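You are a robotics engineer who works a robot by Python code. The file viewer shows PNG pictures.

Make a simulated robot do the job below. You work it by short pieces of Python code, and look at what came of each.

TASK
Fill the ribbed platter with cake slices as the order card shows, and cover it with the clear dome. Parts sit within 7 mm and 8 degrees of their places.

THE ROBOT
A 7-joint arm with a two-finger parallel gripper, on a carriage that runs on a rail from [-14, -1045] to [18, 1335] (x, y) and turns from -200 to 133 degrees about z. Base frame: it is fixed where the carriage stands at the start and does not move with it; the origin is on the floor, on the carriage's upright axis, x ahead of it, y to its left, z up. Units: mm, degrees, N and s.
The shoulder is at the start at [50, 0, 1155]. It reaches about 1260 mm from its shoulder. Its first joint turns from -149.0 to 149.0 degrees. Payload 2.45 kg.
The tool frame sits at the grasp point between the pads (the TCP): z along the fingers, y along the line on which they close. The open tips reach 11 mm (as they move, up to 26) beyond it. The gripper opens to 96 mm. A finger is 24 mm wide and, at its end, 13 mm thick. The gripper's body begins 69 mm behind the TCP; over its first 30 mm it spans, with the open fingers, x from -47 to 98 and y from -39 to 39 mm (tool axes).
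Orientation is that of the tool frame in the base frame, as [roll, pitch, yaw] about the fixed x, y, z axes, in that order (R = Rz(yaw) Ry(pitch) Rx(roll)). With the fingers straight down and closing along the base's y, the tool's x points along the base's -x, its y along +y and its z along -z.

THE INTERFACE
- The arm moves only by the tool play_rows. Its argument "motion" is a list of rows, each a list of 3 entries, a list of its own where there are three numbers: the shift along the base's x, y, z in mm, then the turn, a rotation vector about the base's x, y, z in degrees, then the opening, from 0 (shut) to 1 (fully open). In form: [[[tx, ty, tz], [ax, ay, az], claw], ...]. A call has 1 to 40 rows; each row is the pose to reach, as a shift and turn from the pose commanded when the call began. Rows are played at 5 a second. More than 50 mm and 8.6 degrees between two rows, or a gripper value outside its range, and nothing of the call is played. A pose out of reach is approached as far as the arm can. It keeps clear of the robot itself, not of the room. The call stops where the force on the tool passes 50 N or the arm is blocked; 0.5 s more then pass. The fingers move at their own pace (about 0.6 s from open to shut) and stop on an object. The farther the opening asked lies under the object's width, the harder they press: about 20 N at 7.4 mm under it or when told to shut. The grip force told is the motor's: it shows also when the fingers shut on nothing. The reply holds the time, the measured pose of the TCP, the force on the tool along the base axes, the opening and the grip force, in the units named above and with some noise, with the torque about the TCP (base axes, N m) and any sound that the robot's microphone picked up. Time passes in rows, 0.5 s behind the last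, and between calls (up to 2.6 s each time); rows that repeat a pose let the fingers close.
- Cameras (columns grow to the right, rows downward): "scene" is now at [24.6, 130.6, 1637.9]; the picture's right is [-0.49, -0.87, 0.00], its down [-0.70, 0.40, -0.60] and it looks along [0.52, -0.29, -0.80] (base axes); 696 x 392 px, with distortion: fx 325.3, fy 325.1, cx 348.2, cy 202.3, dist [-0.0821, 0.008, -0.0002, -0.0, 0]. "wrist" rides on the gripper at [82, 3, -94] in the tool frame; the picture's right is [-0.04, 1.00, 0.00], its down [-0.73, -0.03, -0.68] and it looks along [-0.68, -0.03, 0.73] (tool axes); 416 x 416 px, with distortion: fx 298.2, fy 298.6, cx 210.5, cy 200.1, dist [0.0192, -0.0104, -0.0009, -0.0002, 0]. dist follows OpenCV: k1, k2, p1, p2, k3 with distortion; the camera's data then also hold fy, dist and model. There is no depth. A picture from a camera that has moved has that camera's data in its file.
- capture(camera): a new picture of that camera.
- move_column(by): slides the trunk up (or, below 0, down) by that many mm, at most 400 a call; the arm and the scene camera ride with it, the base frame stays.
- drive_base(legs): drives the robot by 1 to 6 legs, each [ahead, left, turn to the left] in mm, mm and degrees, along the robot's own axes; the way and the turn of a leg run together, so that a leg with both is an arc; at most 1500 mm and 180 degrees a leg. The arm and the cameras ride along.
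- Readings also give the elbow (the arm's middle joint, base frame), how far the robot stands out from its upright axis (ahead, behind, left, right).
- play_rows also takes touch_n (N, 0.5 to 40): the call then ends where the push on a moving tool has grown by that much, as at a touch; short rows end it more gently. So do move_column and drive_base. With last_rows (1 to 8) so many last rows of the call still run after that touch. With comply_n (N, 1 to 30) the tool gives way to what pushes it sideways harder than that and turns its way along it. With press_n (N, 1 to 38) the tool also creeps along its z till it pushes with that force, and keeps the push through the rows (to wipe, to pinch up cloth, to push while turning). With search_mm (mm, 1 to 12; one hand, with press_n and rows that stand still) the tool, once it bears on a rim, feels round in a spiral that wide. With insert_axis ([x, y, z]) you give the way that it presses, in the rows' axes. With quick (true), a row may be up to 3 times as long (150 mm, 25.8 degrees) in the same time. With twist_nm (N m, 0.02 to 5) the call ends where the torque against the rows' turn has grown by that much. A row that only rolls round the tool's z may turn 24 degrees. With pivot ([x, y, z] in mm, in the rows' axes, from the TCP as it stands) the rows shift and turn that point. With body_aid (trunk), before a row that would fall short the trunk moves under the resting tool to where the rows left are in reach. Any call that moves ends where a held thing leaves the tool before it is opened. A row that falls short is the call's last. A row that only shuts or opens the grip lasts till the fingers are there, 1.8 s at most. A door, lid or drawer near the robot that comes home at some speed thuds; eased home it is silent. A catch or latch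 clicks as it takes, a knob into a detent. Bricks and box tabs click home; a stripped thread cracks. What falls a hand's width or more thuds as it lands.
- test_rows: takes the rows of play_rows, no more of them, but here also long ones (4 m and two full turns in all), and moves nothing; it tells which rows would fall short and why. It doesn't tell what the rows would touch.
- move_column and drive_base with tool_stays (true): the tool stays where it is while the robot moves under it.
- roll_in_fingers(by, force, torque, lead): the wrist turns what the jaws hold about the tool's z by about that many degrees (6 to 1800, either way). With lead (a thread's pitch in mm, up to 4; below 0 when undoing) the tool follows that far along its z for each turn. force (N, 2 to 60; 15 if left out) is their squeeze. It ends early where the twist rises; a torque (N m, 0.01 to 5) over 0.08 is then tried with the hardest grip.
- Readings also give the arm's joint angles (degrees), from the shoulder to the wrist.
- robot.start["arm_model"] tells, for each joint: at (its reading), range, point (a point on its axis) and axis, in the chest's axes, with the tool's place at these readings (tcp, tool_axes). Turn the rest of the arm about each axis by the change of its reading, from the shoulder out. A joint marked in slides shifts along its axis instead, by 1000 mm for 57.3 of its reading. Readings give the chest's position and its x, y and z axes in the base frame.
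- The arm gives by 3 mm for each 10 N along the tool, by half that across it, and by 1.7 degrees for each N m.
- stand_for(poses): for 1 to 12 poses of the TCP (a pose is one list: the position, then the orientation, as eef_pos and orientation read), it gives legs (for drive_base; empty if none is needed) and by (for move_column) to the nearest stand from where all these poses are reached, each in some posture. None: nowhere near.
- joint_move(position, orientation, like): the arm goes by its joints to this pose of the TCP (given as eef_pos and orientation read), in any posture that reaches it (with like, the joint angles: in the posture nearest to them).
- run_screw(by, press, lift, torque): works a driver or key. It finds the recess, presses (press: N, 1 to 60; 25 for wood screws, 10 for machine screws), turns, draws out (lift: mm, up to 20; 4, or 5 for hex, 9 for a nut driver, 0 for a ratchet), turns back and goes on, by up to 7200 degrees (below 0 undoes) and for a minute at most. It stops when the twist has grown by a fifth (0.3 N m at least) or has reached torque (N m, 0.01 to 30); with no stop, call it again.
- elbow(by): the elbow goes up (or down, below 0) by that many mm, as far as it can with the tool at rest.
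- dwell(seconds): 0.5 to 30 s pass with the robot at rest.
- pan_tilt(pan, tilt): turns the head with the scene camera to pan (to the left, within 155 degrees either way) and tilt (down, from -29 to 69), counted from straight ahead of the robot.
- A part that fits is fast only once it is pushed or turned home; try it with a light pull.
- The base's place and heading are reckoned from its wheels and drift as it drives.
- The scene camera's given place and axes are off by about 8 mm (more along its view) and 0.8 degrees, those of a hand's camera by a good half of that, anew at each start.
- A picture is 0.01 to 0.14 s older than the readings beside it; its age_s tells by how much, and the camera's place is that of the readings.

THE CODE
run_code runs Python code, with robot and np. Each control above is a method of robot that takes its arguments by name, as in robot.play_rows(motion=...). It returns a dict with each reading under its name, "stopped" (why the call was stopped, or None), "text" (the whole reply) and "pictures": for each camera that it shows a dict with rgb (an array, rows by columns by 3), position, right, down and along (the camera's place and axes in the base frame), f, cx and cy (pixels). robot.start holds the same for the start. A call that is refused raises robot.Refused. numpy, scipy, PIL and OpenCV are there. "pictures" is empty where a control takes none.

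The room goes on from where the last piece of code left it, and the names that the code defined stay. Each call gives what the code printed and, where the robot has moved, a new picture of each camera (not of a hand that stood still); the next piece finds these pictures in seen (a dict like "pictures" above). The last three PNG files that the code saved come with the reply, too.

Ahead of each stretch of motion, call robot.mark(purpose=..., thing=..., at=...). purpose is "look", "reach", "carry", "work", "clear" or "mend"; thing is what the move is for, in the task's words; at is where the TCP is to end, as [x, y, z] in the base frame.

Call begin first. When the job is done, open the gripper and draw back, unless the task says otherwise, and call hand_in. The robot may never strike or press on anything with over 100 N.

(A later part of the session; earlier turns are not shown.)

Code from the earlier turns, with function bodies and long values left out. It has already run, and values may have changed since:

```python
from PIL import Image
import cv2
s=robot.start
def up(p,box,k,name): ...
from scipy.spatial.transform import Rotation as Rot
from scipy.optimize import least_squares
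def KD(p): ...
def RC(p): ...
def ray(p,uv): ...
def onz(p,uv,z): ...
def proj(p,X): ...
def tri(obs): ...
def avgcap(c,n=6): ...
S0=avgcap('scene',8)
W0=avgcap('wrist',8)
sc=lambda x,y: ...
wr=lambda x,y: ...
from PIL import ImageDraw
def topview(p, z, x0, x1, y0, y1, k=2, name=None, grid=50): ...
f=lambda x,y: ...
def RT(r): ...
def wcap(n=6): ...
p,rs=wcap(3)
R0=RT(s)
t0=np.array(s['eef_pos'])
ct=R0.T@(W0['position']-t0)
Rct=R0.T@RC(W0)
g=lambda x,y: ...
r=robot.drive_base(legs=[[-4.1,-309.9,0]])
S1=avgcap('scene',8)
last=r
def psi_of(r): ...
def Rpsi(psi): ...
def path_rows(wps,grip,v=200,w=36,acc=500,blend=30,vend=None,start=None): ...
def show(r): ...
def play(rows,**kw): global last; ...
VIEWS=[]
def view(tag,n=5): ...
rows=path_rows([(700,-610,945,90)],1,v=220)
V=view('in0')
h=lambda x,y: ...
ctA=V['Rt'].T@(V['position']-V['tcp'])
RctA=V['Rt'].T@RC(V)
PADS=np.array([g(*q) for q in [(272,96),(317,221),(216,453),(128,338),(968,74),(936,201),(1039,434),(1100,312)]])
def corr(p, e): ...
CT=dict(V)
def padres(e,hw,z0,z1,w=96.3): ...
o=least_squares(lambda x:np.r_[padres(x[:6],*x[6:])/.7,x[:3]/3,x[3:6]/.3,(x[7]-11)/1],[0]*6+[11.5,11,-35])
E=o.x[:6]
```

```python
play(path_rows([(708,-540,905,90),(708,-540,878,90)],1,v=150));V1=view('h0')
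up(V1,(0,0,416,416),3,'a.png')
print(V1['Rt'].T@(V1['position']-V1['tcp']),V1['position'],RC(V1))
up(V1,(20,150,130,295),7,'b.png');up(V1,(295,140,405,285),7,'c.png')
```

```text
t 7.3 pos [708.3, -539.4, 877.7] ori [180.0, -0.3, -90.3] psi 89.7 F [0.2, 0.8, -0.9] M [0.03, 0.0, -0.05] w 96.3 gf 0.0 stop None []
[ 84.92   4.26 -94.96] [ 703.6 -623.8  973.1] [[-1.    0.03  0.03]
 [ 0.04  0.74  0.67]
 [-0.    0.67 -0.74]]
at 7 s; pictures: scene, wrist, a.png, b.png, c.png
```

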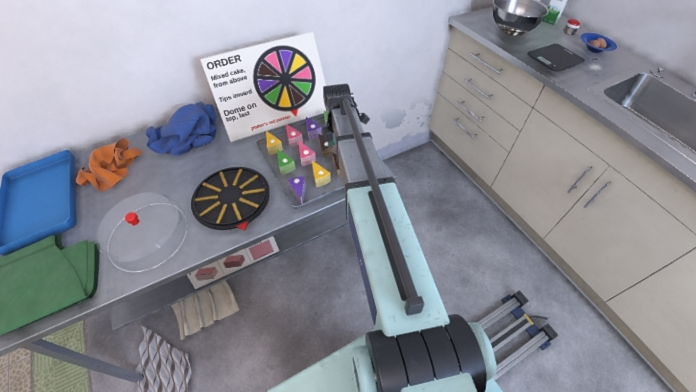

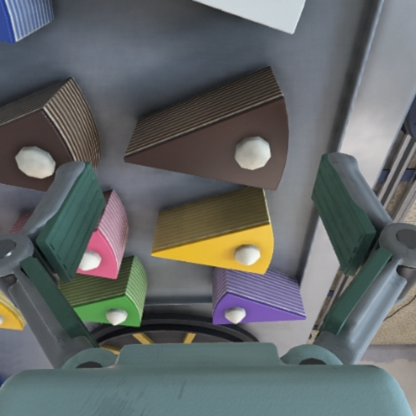

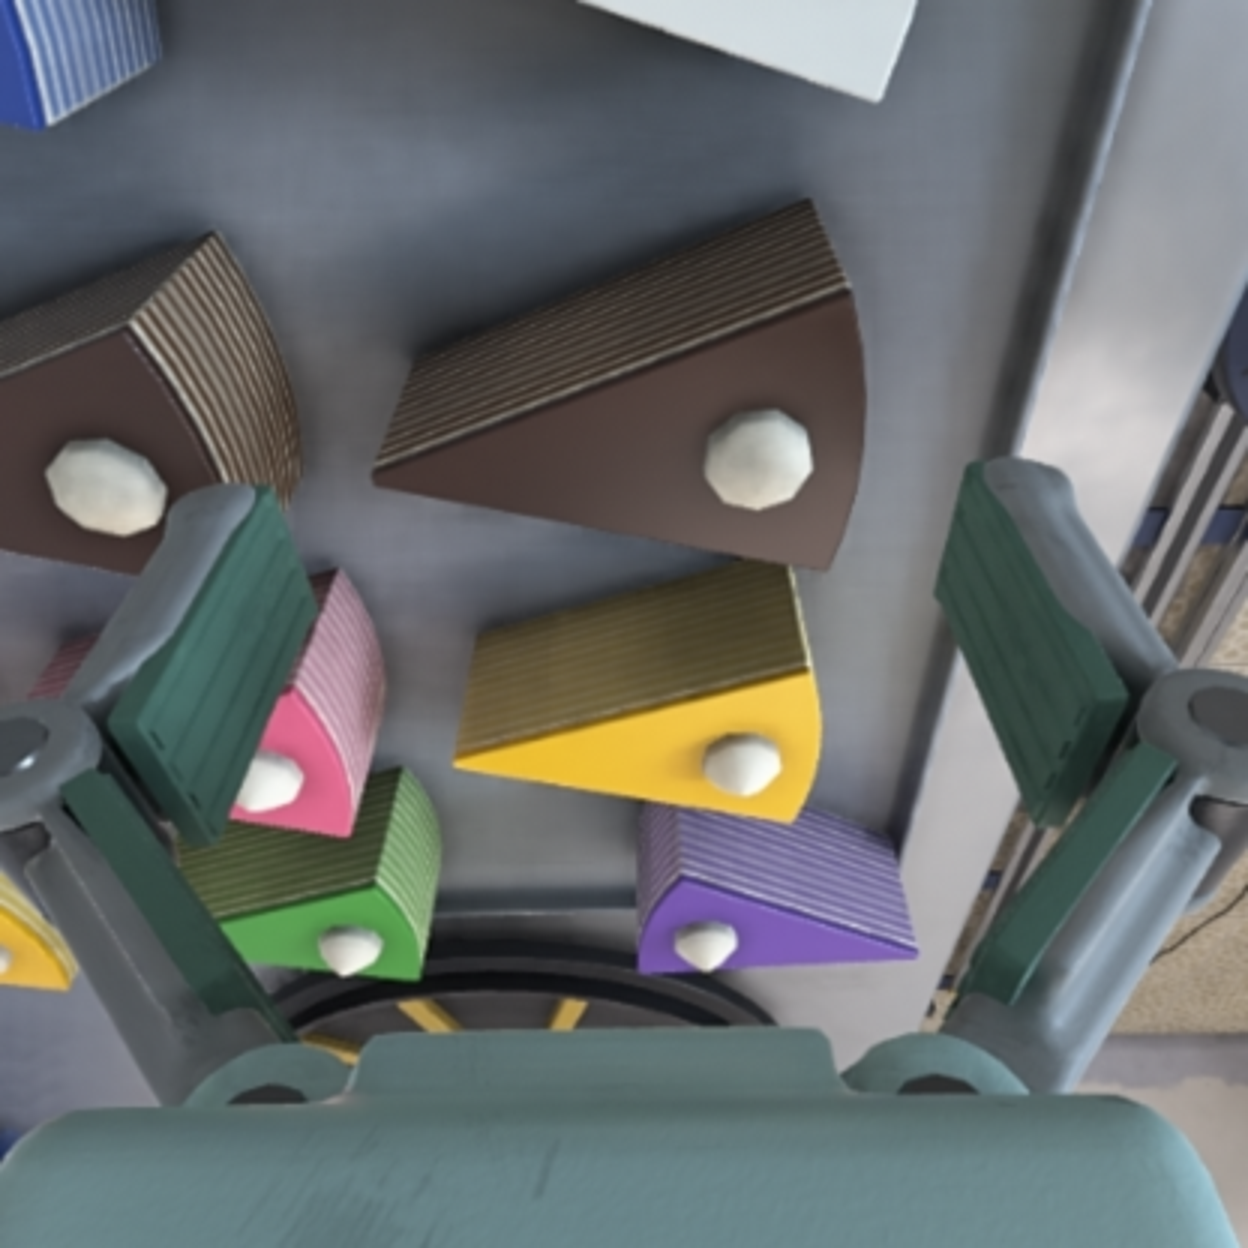

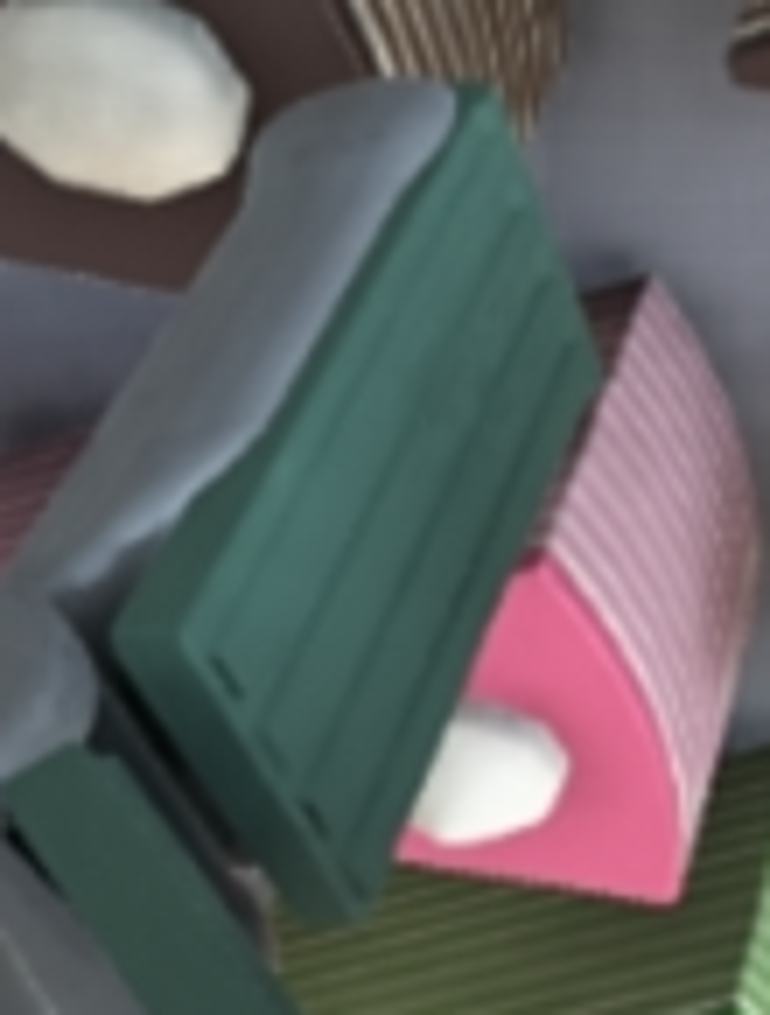

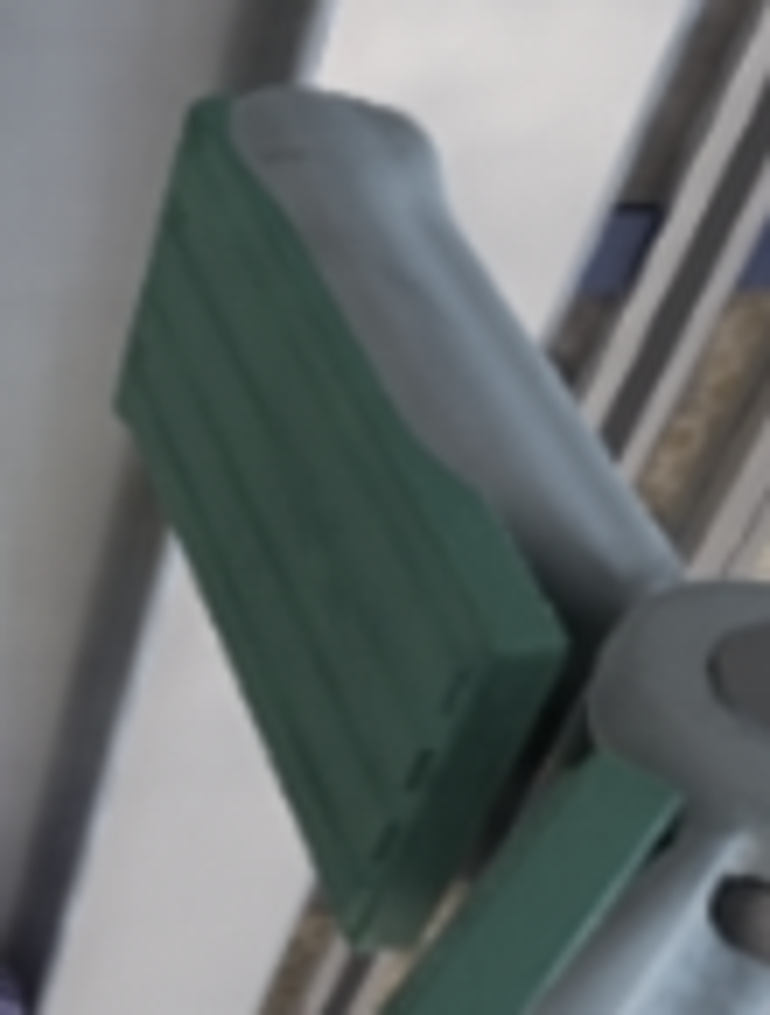

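```python
print(last['pictures'].keys(),[ (k,v['position']) for k,v in last['pictures'].items()],seen['wrist']['position'])
AM=s['arm_model']
def fk(r):
    q=np.array(r['joint angles'])-AM['at'];T=np.eye(4)
    for i in range(7):
        a=np.array(AM['axis'][i]);a=a/np.linalg.norm(a);M=np.eye(4)
        if AM['slides'][i]: M[:3,3]=a*q[i]*1000/57.3
        else:
            R=Rot.from_rotvec(a*np.radians(q[i])).as_matrix();M[:3,:3]=R;M[:3,3]=AM['point'][i]-R@AM['point'][i]
        T=T@M
    return T[:3,:3]@AM['tcp']+T[:3,3]
print(np.array(last['chest axes']).T@fk(last)+last['chest position'],last['eef_pos'])
l7=lambda x,y:(20+(x+.5)/7-.5,150+(y+.5)/7-.5);r7=lambda x,y:(295+(x+.5)/7-.5,140+(y+.5)/7-.5)
PADS=np.array([l7(494,88),l7(603,382),l7(365,922),l7(181,641),r7(190,103),r7(112,403),r7(352,949),r7(492,655)])
o=least_squares(lambda x:np.r_[padres(x[:6],*x[6:])/.7,x[:3]/3,x[3:6]/.3,(x[7]-11)/1],[0]*6+[11.5,11,-35])
print(o.x,o.fun);E=o.x[:6];print('cam in tool',corr(CT,E)['position'])
for e in (np.zeros(6),E):
  for n,a,b in [('wc2',(740,360),(880,103)),('btip',(449,549),(373,477)),('bc1',(738,447),(850,289)),('bc2',(735,605),(828,572)),('ytip',(492,733),(454,764)),('yc1',(732,667),(811,667)),('yc2',(726,774),(795,824)),('ptip',(826,878),(918,954)),('pc',(620,895),(638,973)),('bb1',(720,376),(810,198))]:
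    print(n,*tri([(corr(V,e),h(*a)),(corr(V1,e),h(*b))]))
```

```text
dict_keys([]) [] [ 703.6 -623.8  973.1]
[ 708.32 -540.67  878.07] [708.3, -539.4, 877.7]
[  1.75   0.81   3.04   0.92   0.11  -0.02  11.38  10.81 -31.82] [-1.91 -0.3  -2.27 -2.26  1.19  2.02  2.02  0.19  2.12 -0.3   2.81 -1.22 -1.57  1.69 -2.14 -0.59  0.58  0.27  1.01  3.06  0.36 -0.07 -0.19]
cam in tool [ 80.37   4.9  -92.1 ]
wc2 [ 674.89 -593.38  851.6 ] [0.2, 0.2]
btip [ 751.16 -540.31  849.79] [0.8, 0.8]
bc1 [ 674.67 -568.93  849.17] [0.8, 0.8]
bc2 [ 673.8  -519.98  853.98] [0.6, 0.6]
ytip [ 758.62 -435.54  828.47] [0.6, 0.6]
yc1 [ 672.77 -486.64  845.97] [1.1, 1.1]
yc2 [ 672.95 -434.8   848.94] [0.9, 0.9]
ptip [ 629.13 -355.93  843.9 ] [1.3, 1.3]
pc [ 715.79 -325.97  833.46] [0.9, 0.9]
bb1 [ 676.63 -571.63  818.72] [0.3, 0.3]
wc2 [ 672.1  -591.65  844.62] [0.1, 0.1]
btip [ 751.15 -535.59  839.89] [0.2, 0.2]
bc1 [ 671.63 -565.86  840.48] [0.4, 0.4]
bc2 [ 670.76 -515.42  845.17] [0.0, 0.0]
ytip [ 752.09 -451.2   835.96] [0.1, 0.1]
yc1 [ 670.22 -484.46  839.6 ] [0.3, 0.3]
yc2 [ 671.5  -440.92  848.27] [0.2, 0.2]
ptip [ 628.1  -361.54  840.61] [0.6, 0.6]
pc [ 712.6  -341.94  834.97] [0.6, 0.6]
bb1 [ 673.7  -569.39  809.53] [0.0, 0.0]
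at 7 s; pictures: none, as the robot has not moved
```

```python
from scipy.ndimage import map_coordinates
import copy
def outline(sh,n=6):
    L,a,b,sag=sh[:4]
    t=np.linspace(1,-1,n+1)
    return np.r_[[[L/2,-a],[L/2,a]],np.c_[-L/2+sag*t*t,b*t]]   # CCW, tip along +x
def place2(P,pose):
    c,s_=np.cos(np.radians(pose[2])),np.sin(np.radians(pose[2]))
    return P@np.array([[c,s_],[-s_,c]])+pose[:2]
def verts(sh,pose,zt):
    P=place2(outline(sh),pose);n=len(P)
    return np.r_[np.c_[P,np.full(n,zt)],np.c_[P,np.full(n,zt-sh[4])]]
def planes(Vv):
    n=len(Vv)//2;P=Vv[:n,:2];e=np.roll(P,-1,0)-P;N=np.c_[e[:,1],-e[:,0],np.zeros(n)];N/=np.linalg.norm(N,axis=1)[:,None]
    d=(N[:,:2]*P).sum(1)
    return np.r_[N,[[0,0,1],[0,0,-1]]],np.r_[d,Vv[0,2],-Vv[-1,2]]
def hidden(X,o,pl,grow):
    N,d=pl;D=o-X;num=(d+grow)-X@N.T;den=D@N.T
    with np.errstate(divide='ignore',invalid='ignore'): t=num/den
    t0=np.where(den<0,t,-np.inf).max(1).clip(0);t1=np.where(den>0,t,np.inf).min(1).clip(None,1)
    return t0<t1
GM=np.zeros((416,416),np.uint8)
cv2.fillPoly(GM,[(np.array(q)/3).astype(np.int32) for q in ([(0,700),(70,700),(170,500),(220,480),(275,485),(320,610),(215,845),(290,1040),(350,1070),(370,1030),(825,1025),(850,1070),(940,1030),(1030,820),(933,595),(965,460),(1060,460),(1175,665),(1248,670),(1248,1248),(0,1248)],)],1)
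GM=cv2.dilate(GM,np.ones((9,9),np.uint8))
def gmask(p):
    if p['rgb'].shape[1]!=416: return p.get('mask',np.zeros(p['rgb'].shape[:2],np.uint8))
    m=GM.copy()
    if p.get('w',96)<94: m=cv2.dilate(m,np.ones((31,41),np.uint8))
    if 'mask' in p: m|=p['mask']
    return m
NV=9
def slice_samples(p,Vs,k):
    Vv=Vs[k];o=p['position'];N,d=planes(Vv);fr=(N@o-d)>0;out=[]
    for i in range(1,NV):
        j=(i+1)%NV;ts=np.linspace(.06,.94,12) if i in(1,NV-1) else [.3,.7]
        out+=[(i,j,t) for t in ts]
        if fr[i]: out+=[(i+NV,j+NV,t) for t in ts[::2]]
    for i in range(NV):
        if fr[i]!=fr[i-1 if i else NV-1]: out+=[(i,i+NV,t) for t in np.linspace(.15,.85,5)]
    out.append((0,1,.5))
    I=np.array([q[0] for q in out]);J=np.array([q[1] for q in out]);T=np.array([q[2] for q in out])
    X=Vv[I]*(1-T[:,None])+Vv[J]*T[:,None];ok=np.ones(len(X),bool)
    for m in Vs:
        if m!=k: ok&=~hidden(X,o,planes(Vs[m]),2.)
        kn=Vs[m][5]+(Vs[m][:2].mean(0)-Vs[m][5])*.22+[0,0,5];D=o-X;D/=np.linalg.norm(D,axis=1)[:,None];w=kn-X;tt=(w*D).sum(1)
        ok&=~((tt>0)&(np.linalg.norm(w-tt[:,None]*D,axis=1)<11))
    return I[ok],J[ok],T[ok]
def find_edges(p,X,X2,rng,thr=6):
    front=((X-p['position'])@p['along'])/np.linalg.norm(X-p['position'],axis=1)>.6
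    uv=proj(p,X);tg=proj(p,X2)-uv;tg/=np.linalg.norm(tg,axis=1)[:,None]+1e-9;nr=np.c_[-tg[:,1],tg[:,0]]
    Hh,Ww=p['rgb'].shape[:2];ok=front&(uv[:,0]>3)&(uv[:,0]<Ww-4)&(uv[:,1]>3)&(uv[:,1]<Hh-4)
    ui=uv.round().astype(int).clip(0,[Ww-1,Hh-1]);ok&=gmask(p)[ui[:,1],ui[:,0]]==0
    ss=np.arange(-rng-.75,rng+.76,.25);im=p['rgb'].astype(float);prof=0
    for a in(-1,0,1):
        Q=uv[:,None]+nr[:,None]*ss[None,:,None]+a*tg[:,None]
        prof=prof+np.stack([map_coordinates(im[...,c],[Q[...,1],Q[...,0]],order=1,mode='nearest') for c in range(3)],-1)/3
    G=np.linalg.norm(prof[:,6:]-prof[:,:-6],axis=2);sm=ss[3:-3]
    k=(G*np.exp(-.5*(sm/rng/1.2)**2)).argmax(1);gk=G[np.arange(len(k)),k];ok&=(k>0)&(k<len(sm)-1)&(gk>thr)
    w=(G-.7*gk[:,None]).clip(0)*(abs(sm[None]-sm[k][:,None])<=1.01);off=(w*sm).sum(1)/(w.sum(1)+1e-9)
    return ok,uv+nr*off[:,None],nr
def fproj(p,X):
    Y=(X-p['position'])@np.array([p['right'],p['down'],p['along']]).T;x=Y[:,0]/Y[:,2];y=Y[:,1]/Y[:,2];k1,k2,p1,p2,_=p['dist'];r2=x*x+y*y;f=1+k1*r2+k2*r2*r2
    return np.c_[(x*f+2*p1*x*y+p2*(r2+2*x*x))*p['f']+p['cx'],(y*f+p1*(r2+2*y*y)+2*p2*x*y)*p['fy']+p['cy']]
def solve(P,free,fun,**kw):
    sz=[np.size(P[k]) for k in free];cs=np.r_[0,np.cumsum(sz)]
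    def un(x):
        Q=dict(P);Q.update({k:x[cs[i]:cs[i+1]] for i,k in enumerate(free)});return Q
    o=least_squares(lambda x:fun(un(x)),np.concatenate([np.ravel(P[k]) for k in free]).astype(float),max_nfev=12,x_scale='jac',**kw)
    P.update(un(o.x));sd=np.sqrt(np.diag(np.linalg.pinv(o.jac.T@o.jac)))
    return o,{k:sd[cs[i]:cs[i+1]] for i,k in enumerate(free)}
rob=lambda r:np.sign(r)*np.sqrt(np.log1p(r*r/2.25)*2.25)
def draw(p,Vs,name,k=3,extra=[]):
    im=Image.fromarray(p['rgb']);im=im.resize((im.width*k,im.height*k),Image.BICUBIC);d=ImageDraw.Draw(im)
    def ln(X,c):
        if (((X-p['position'])@p['along'])/np.linalg.norm(X-p['position'],axis=1)).min()>.4: d.line([tuple(q) for q in (proj(p,X)+.5)*k-.5],fill=c)
    for Vv in Vs.values():
        ln(Vv[list(range(NV))+[0]],'red');N,dd=planes(Vv)
        for i in range(NV):
            if N[i]@p['position']>dd[i]: ln(Vv[[NV+i,NV+(i+1)%NV]],'cyan')
    for X in extra:
        for i in range(len(X)-1): ln(X[i:i+2],'lime')
    im.save(name)
P={'sh':np.array([84,1.5,27.3,4.3,40.]),'zt':np.array([840.]),'E':E.copy(),'Es':np.zeros(6),'pad':np.array([11.4,11,-32]),'drv':np.zeros(3)}
TR={'purple1':(670,-372,166),'yellow1':(709,-460,0),'brown1':(709,-539,0),'white':(709,-618,0),'green1':(819,-379,0),'pink1':(819,-459,0),'brown2':(819,-539,0),'blue':(819,-618,0),'yellow2':(929,-379,0),'pink2':(929,-459,0),'purple2':(929,-539,0),'green2':(929,-618,0)}
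for k,v in TR.items(): P[k]=np.array(v,float)
S0['tag']='s0';S1['tag']='s1'
def cam(Q,p):
    wr_=p['rgb'].shape[1]==416
    q=corr(p,(Q['E'] if wr_ else Q['Es'])+Q.get('v'+p['tag'],0))
    if p['tag'] in('s0','w0'):
        R=Rot.from_euler('z',Q['drv'][2],degrees=True).as_matrix()
        for k in('position','right','down','along'): q[k]=R@q[k]
        q['position']=q['position']+[Q['drv'][0],Q['drv'][1],0]
    return q
def bundle_tray(views,rngs,padw=2.):
  for p in views: P.setdefault('v'+p['tag'],np.zeros(6))
  for rng in rngs:
    obs=[]
    for p in views:
        q=cam(P,p);Vs={k:verts(P['sh'],P[k],P['zt'][0]) for k in TR};L=[]
        far=p['tag'] in('s0','s1','w0')
        for k in Vs:
            I,J,T=slice_samples(q,Vs,k)
            if len(I)==0: continue
            X=Vs[k][I]*(1-T[:,None])+Vs[k][J]*T[:,None]
            ok,uv,nr=find_edges(q,X,X+(Vs[k][J]-Vs[k][I])*.02,max(1.5,rng/2) if far else rng)
            if ok.sum()>3: L.append((k,I[ok],J[ok],T[ok,None],uv[ok],nr[ok]))
        obs.append((p,L))
    def fun(Q):
        Vs={k:verts(Q['sh'],Q[k],Q['zt'][0]) for k in TR};R=[]
        for p,L in obs:
            q=cam(Q,p);X=np.concatenate([Vs[k][I]*(1-T)+Vs[k][J]*T for k,I,J,T,uv,nr in L])
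            R.append(rob(((fproj(q,X)-np.concatenate([l[4] for l in L]))*np.concatenate([l[5] for l in L])).sum(1)/.5)*.6)
            R.append(Q['v'+p['tag']]/[.7,.7,.7,.1,.1,.1])
        R+=[Q['E']/[3,3,4,.4,.4,.4],Q['Es']/[5,5,8,.6,.6,.6],Q['drv']/[2,4,.2],padres(Q['E'],*Q['pad'])/padw,[(Q['pad'][1]-11)/1,(Q['sh'][1]-1.5)/1]]
        return np.concatenate(R)
    o,sd=solve(P,['sh','zt','E','Es','pad','drv']+list(TR)+['v'+p['tag'] for p in views],fun)
    print(rng,len(o.fun),np.sqrt(np.mean(o.fun**2)))
  return sd
sd=bundle_tray([S0,S1,W0,V,V1],[6,4,3,2,2])
for k in sd: print(k,P[k],sd[k])
print(padres(P['E'],*P['pad']),corr(CT,P['E'])['position'])
Vs={k:verts(P['sh'],P[k],P['zt'][0]) for k in TR}
draw(cam(P,V),Vs,'a.png');draw(cam(P,V1),Vs,'b.png');draw(cam(P,S1),Vs,'c.png',8);Image.open('c.png').crop((2000,800,3100,1700)).save('c.png')
```

```text
6 2352 0.7107494971546978
4 2349 0.5151335265788598
3 2384 0.44346781359097903
2 2388 0.42507642150619823
2 2390 0.4243279383966883
sh [83.75  1.74 27.23  4.83 39.36] [0.33 0.13 0.11 0.14 0.24]
zt [841.67] [1.39]
E [ 1.16  0.03  2.94  0.52  0.38 -0.03] [0.44 0.78 1.01 0.08 0.15 0.14]
Es [ 0.12  0.7   8.06  0.09  0.09 -0.07] [3.01 2.88 3.57 0.15 0.17 0.18]
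pad [ 11.46  10.75 -31.8 ] [0.36 0.95 1.18]
drv [ 0.29  1.26 -0.01] [1.5  1.84 0.1 ]
purple1 [ 667.45 -370.43  164.93] [0.89 1.08 0.46]
yellow1 [ 707.41 -457.36    0.21] [0.71 0.9  0.37]
brown1 [ 708.22 -537.63    2.47] [0.62 0.75 0.26]
white [ 708.21 -617.87   -0.77] [0.63 0.69 0.28]
green1 [ 816.2  -377.3     0.79] [1.03 1.19 0.46]
pink1 [ 816.84 -457.57   -2.17] [0.88 1.02 0.44]
brown2 [ 817.74 -537.37   -0.1 ] [0.81 0.89 0.33]
blue [ 818.15 -617.02    2.36] [0.82 0.84 0.33]
yellow2 [ 925.59 -377.01   -1.33] [1.52 1.42 0.88]
pink2 [ 926.96 -456.5     1.4 ] [1.46 1.31 0.93]
purple2 [ 928.39 -536.53   -1.72] [1.17 1.16 0.83]
green2 [ 927.77 -615.73    0.65] [1.45 1.2  0.91]
vs0 [0.08 0.01 0.03 0.01 0.04 0.02] [0.68 0.68 0.69 0.08 0.08 0.09]
vs1 [-0.08  0.    0.03 -0.   -0.04 -0.02] [0.68 0.68 0.69 0.08 0.08 0.09]
vw0 [ 0.12  0.41 -0.35 -0.07 -0.06 -0.07] [0.68 0.64 0.66 0.08 0.09 0.08]
vin0 [ 0.1  -0.74 -0.13  0.07  0.06  0.03] [0.53 0.51 0.5  0.07 0.08 0.07]
vh0 [-0.01  0.34  0.41  0.02  0.03  0.04] [0.54 0.51 0.53 0.07 0.08 0.07]
[-1.66 -0.56 -1.82 -1.77  1.23  1.52  1.74  0.37  1.47 -0.32  1.63 -0.94 -1.56  1.11 -1.53 -0.19] [ 81.04   4.33 -91.65]
at 7 s; pictures: a.png, b.png, c.png
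```

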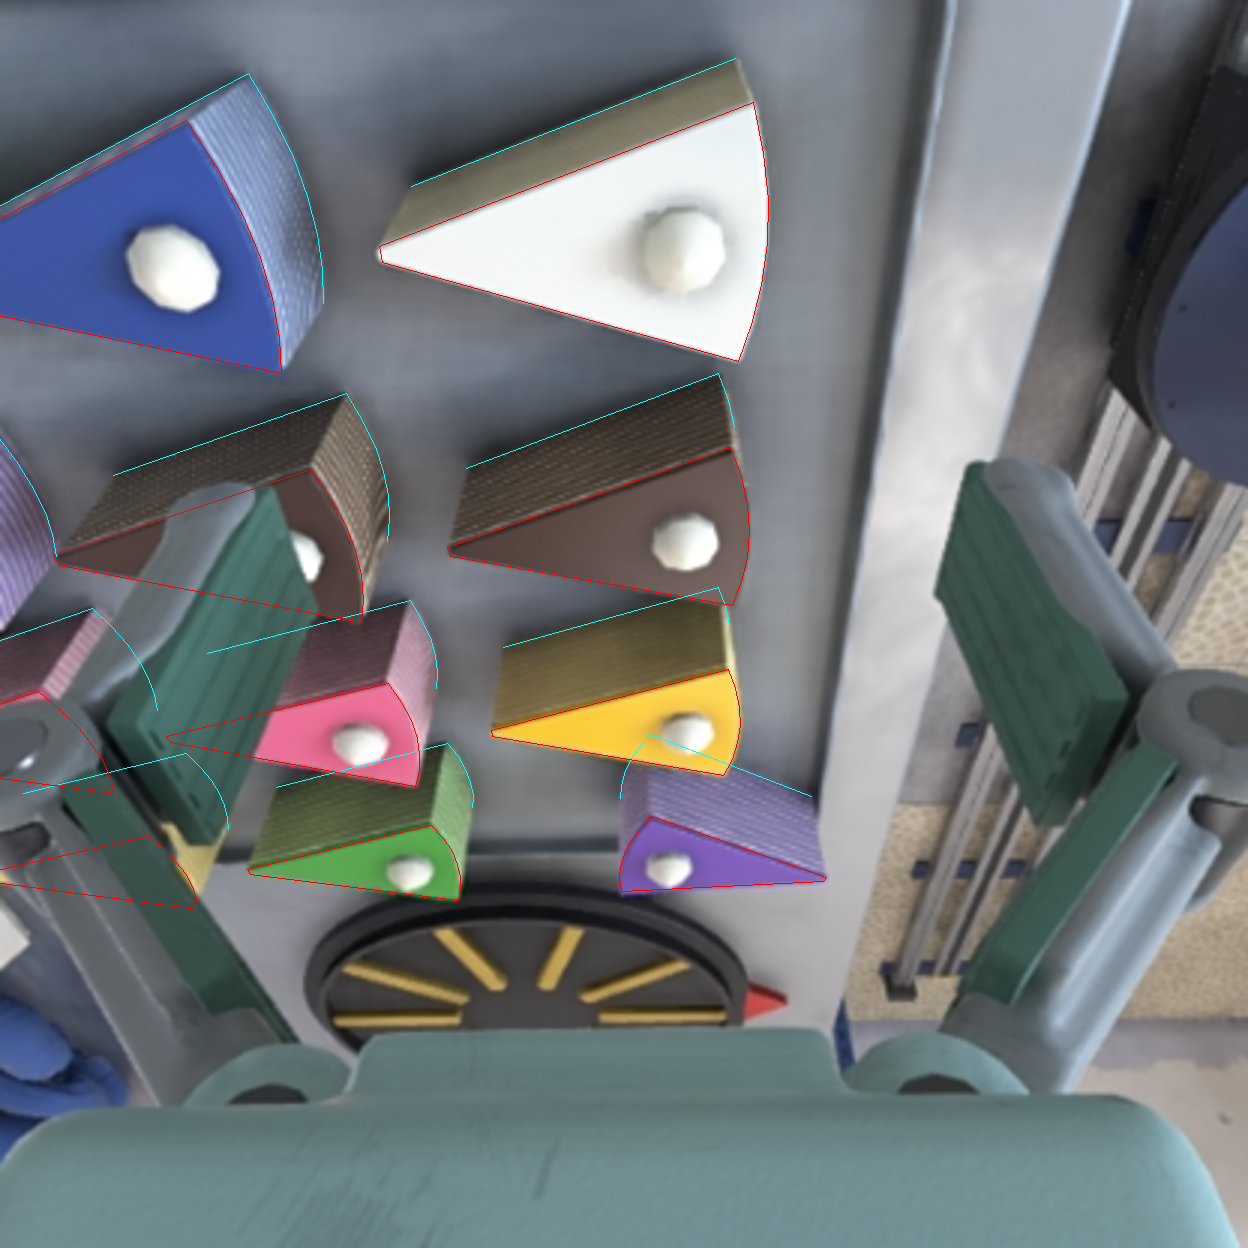

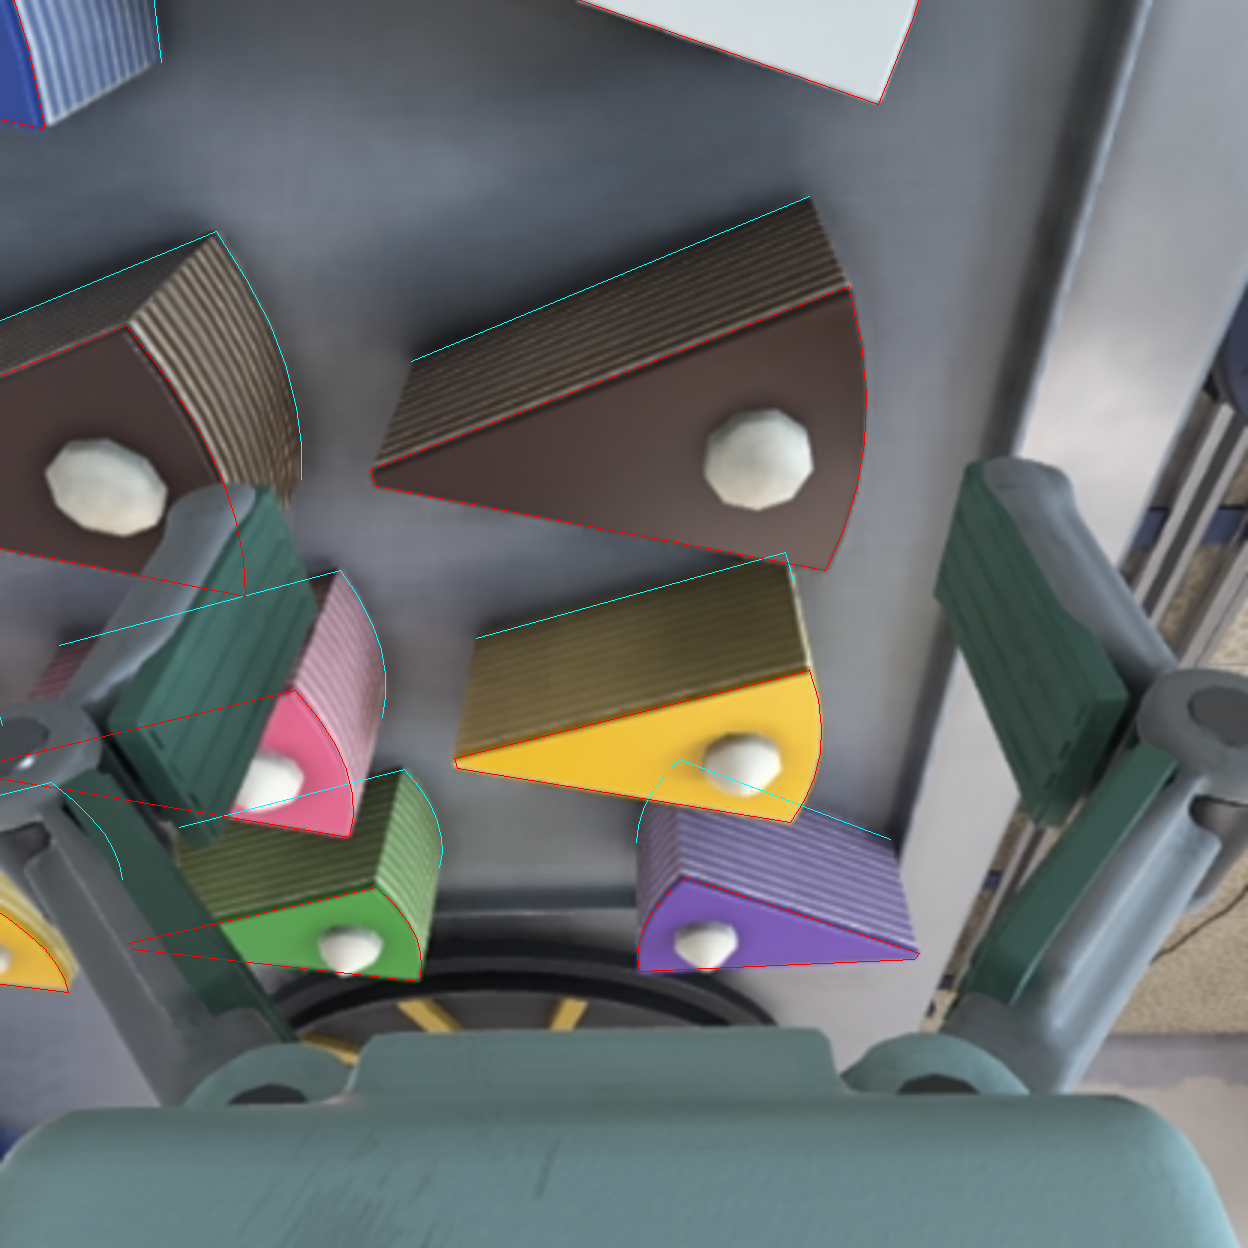

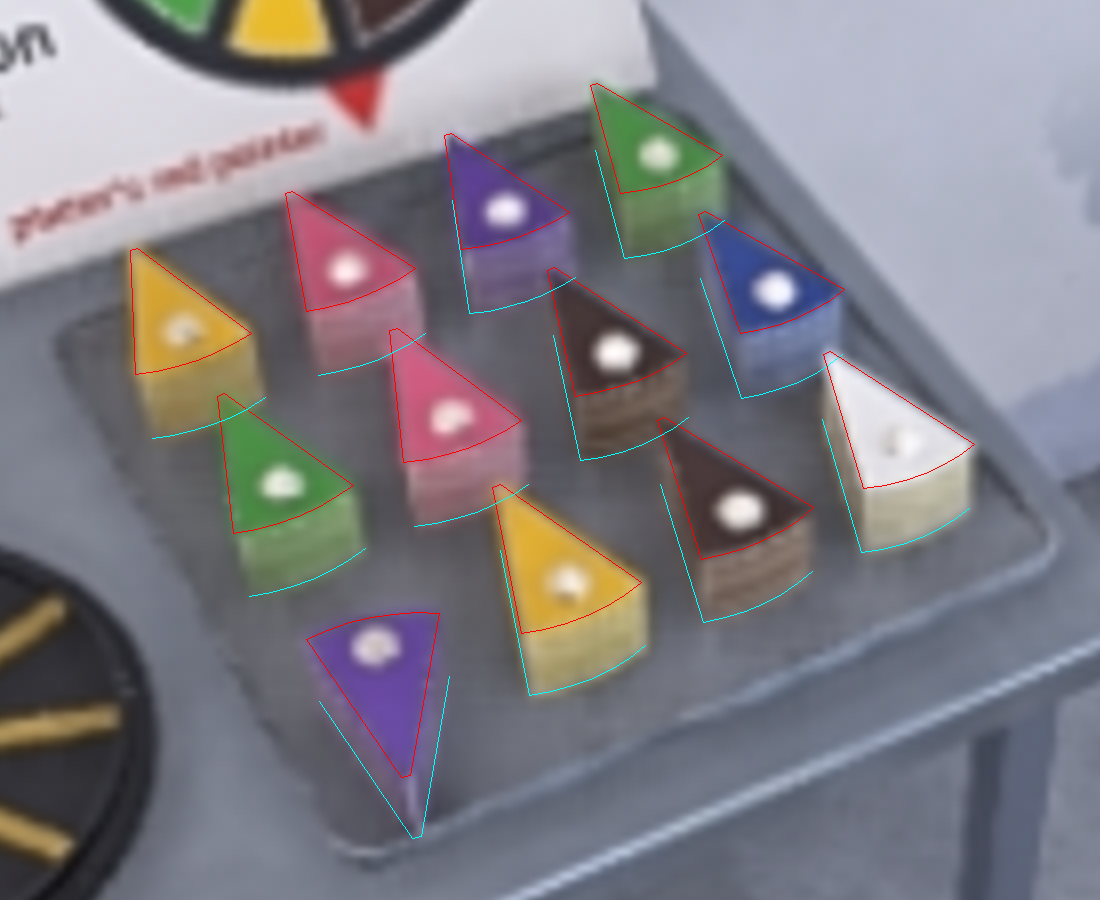

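```python
print(V1['position']-V['position'])
play(path_rows([(708.4,-537.6,862,92.4),(708.4,-537.6,834,92.4)],1,v=80,blend=8))
play([[[0,0,0],[0,0,0],0.83]])
V2=view('g0');up(V2,(0,0,416,416),3,'a.png')
print(V2['Rt'].T@(V2['position']-V2['tcp']),V2['position'])
```

```text
[  8.6  68.4 -66.8]
t 8.5 pos [707.9, -539.6, 834.5] ori [-179.9, -0.3, -87.4] psi 92.6 F [-0.2, -0.2, 0.2] M [0.0, -0.03, -0.01] w 96.3 gf 0.1 stop None []
t 9.7 pos [707.9, -539.7, 834.8] ori [179.8, -0.1, -87.4] psi 92.6 F [-0.1, -0.6, 0.0] M [0.02, -0.05, -0.01] w 84.2 gf 9.7 stop None ['mean force: [-0.09, 0.03, 0.38]']
[ 84.4    3.55 -94.04] [ 708.5 -624.   929. ]
at 10 s; pictures: scene, wrist, a.png
```

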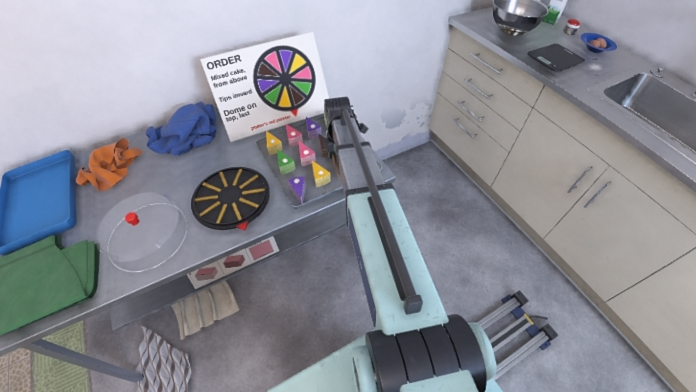

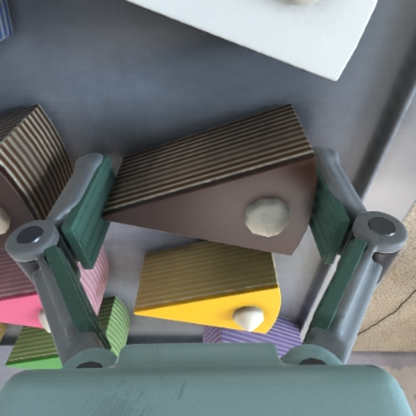

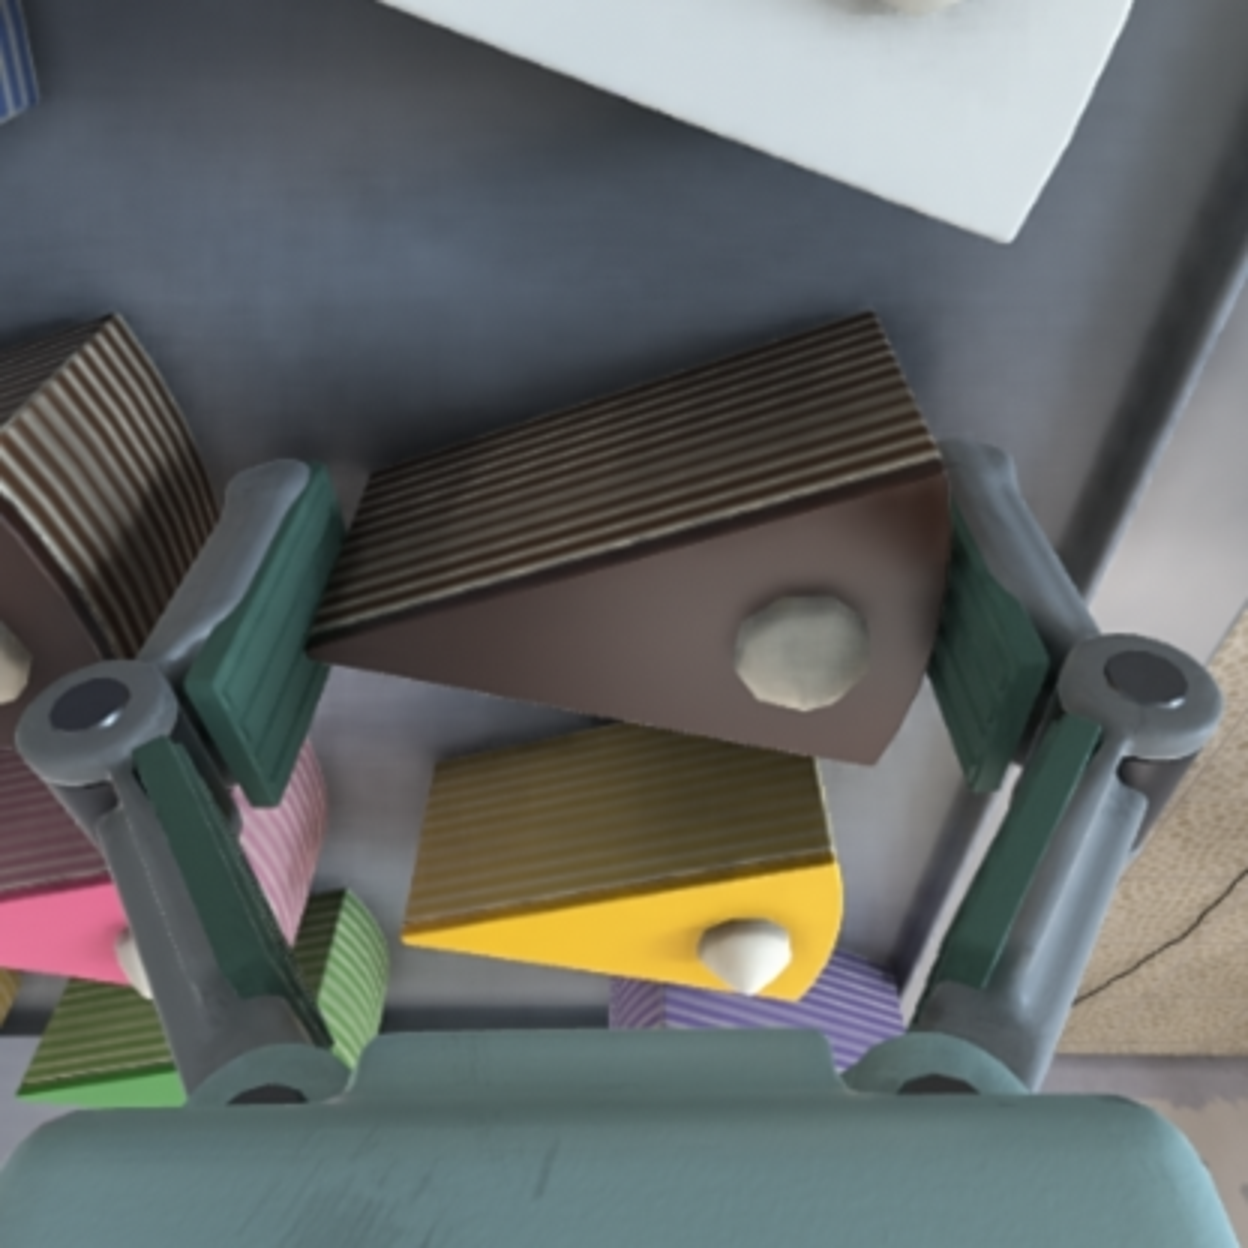

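```python
o0=[(851,371),(940,303),(954,215),(903,145),(797,111),(686,124)];oV=[(725,1017),(688,965),(573,929),(443,931),(344,969),(336,1021)]
i0=[(795,286),(826,264),(834,234),(815,207),(778,193),(738,201)];iV=[(600,1018),(584,999),(547,988),(499,989),(467,1001),(460,1020)]
for a,b in zip(o0+i0,oV+iV): print(*tri([(cam(P,S0),f(*a)),(cam(P,V),h(*b))]))
Xs=np.array([tri([(cam(P,S0),f(*a)),(cam(P,V),h(*b))])[0] for a,b in zip(o0+i0,oV+iV)])
PC=Xs[[0,5,6,11]].mean(0);print(PC)
robot.mark(purpose='carry',thing='brown cake slice',at=[PC[0]-66,PC[1]-20,840])
play(path_rows([(708,-539.6,925,92.6),(725,-262,930,107)],0.83,v=180,blend=35))
V3=view('p0');up(V3,(0,0,416,416),3,'a.png')
print(V3['Rt'].T@(V3['position']-V3['tcp']),V3['position'])
```

```text
[ 659.78 -167.23  813.8 ] [0.1, 0.1]
[ 680.37 -234.09  814.53] [0.9, 0.9]
[ 737.22 -275.39  814.75] [1.2, 1.2]
[ 802.08 -277.42  815.67] [0.3, 0.3]
[ 862.47 -236.23  813.58] [0.0, 0.0]
[ 884.45 -171.71  813.32] [1.1, 1.1]
[ 731.65 -169.11  813.64] [0.2, 0.2]
[ 739.   -192.62  813.  ] [0.1, 0.1]
[ 758.05 -207.62  813.17] [0.1, 0.1]
[ 783.99 -208.21  813.01] [0.5, 0.5]
[ 804.26 -194.29  813.25] [0.1, 0.1]
[ 811.44 -170.95  812.91] [0.8, 0.8]
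[ 771.83 -169.75  813.42]
t 12.5 pos [727.3, -260.7, 931.2] ori [-180.0, 0.0, -72.8] psi 107.2 F [0.6, 0.6, -1.1] M [-0.02, 0.03, 0.02] w 84.2 gf 9.5 stop None []
[ 82.71   4.35 -92.7 ] [ 747.6 -341.  1023.9]
at 13 s; pictures: scene, wrist, a.png
```

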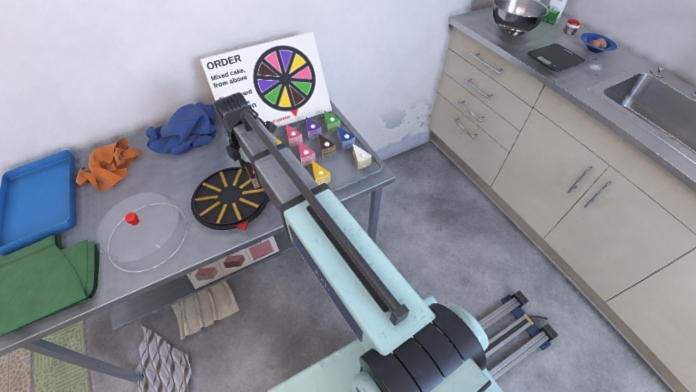

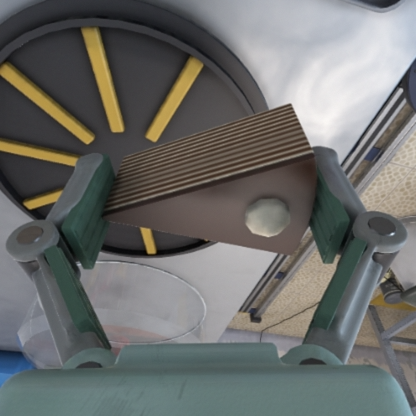

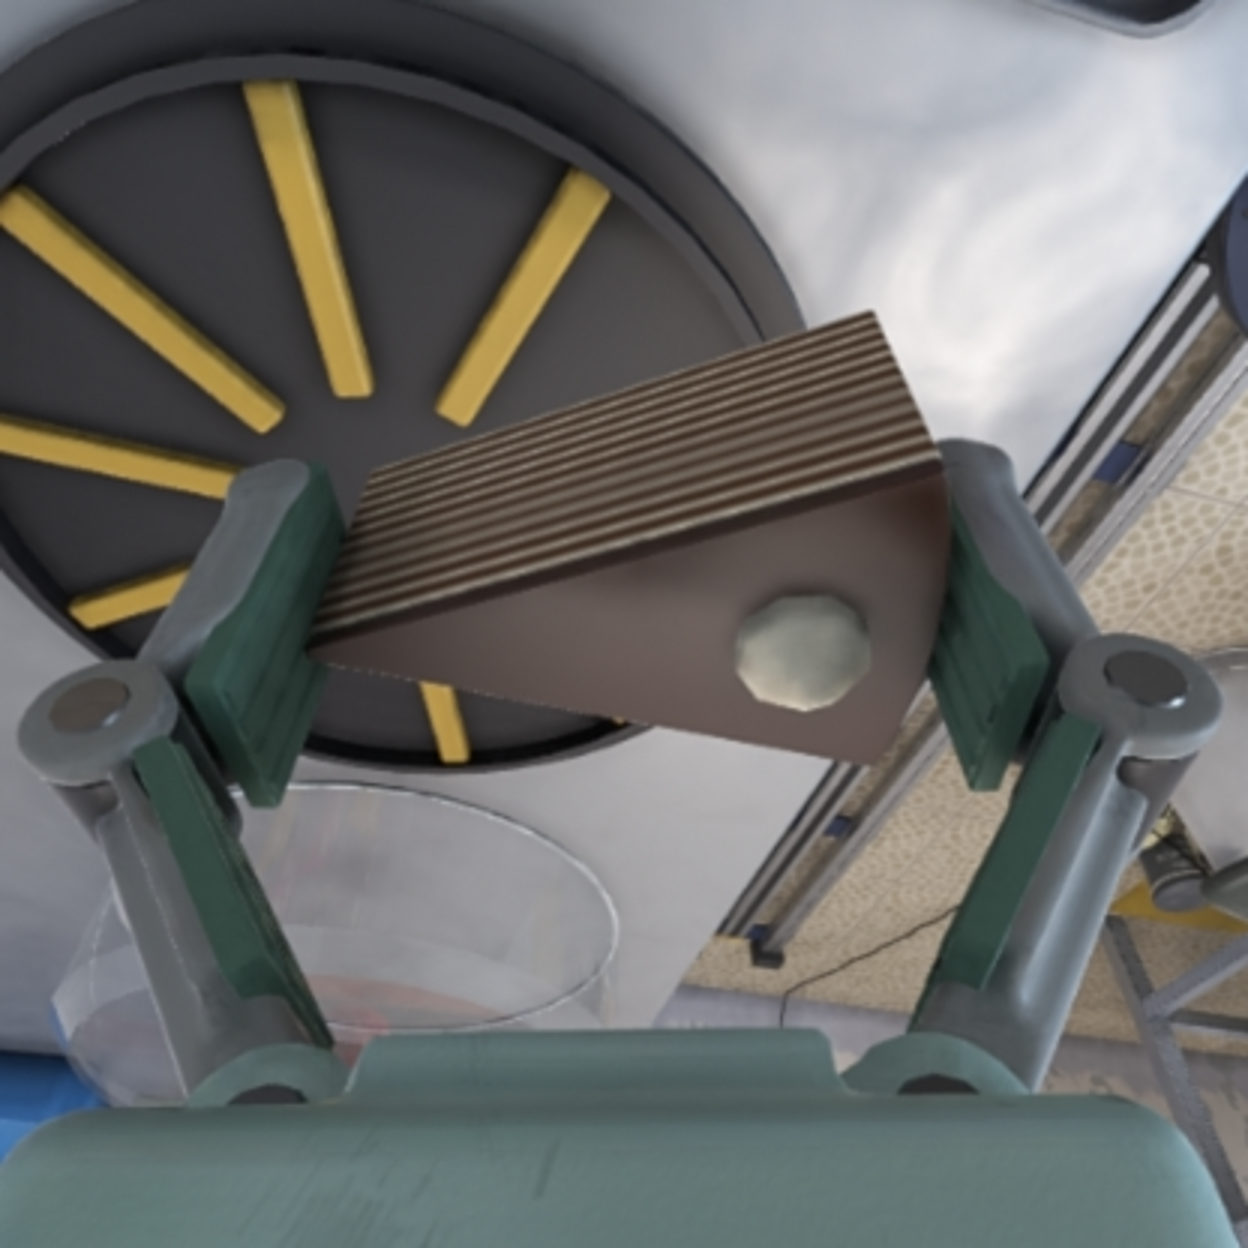

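```python
topview(cam(P,V3),813.5,630,910,-310,-30,4,'a.png',grid=20)
up(V,(90,285,280,350),6,'b.png')
# rectify card
cs=np.float32([(280+(x+.5)/9-.5,10+(y+.5)/9-.5) for x,y in[(48,235),(940,42),(1050,730),(245,948)]])
K,D=KD(S0);und=cv2.undistort(S0['rgb'],K,D);cu=cv2.undistortPoints(cs.reshape(-1,1,2),K,D,P=K).reshape(-1,2)
Hm=cv2.getPerspectiveTransform(np.float32(cu),np.float32([(0,0),(1200,0),(1200,900),(0,900)]))
Image.fromarray(cv2.warpPerspective(und,Hm,(1200,900),flags=cv2.INTER_CUBIC)).save('c.png')
```

```text
at 13 s; pictures: a.png, b.png, c.png
```

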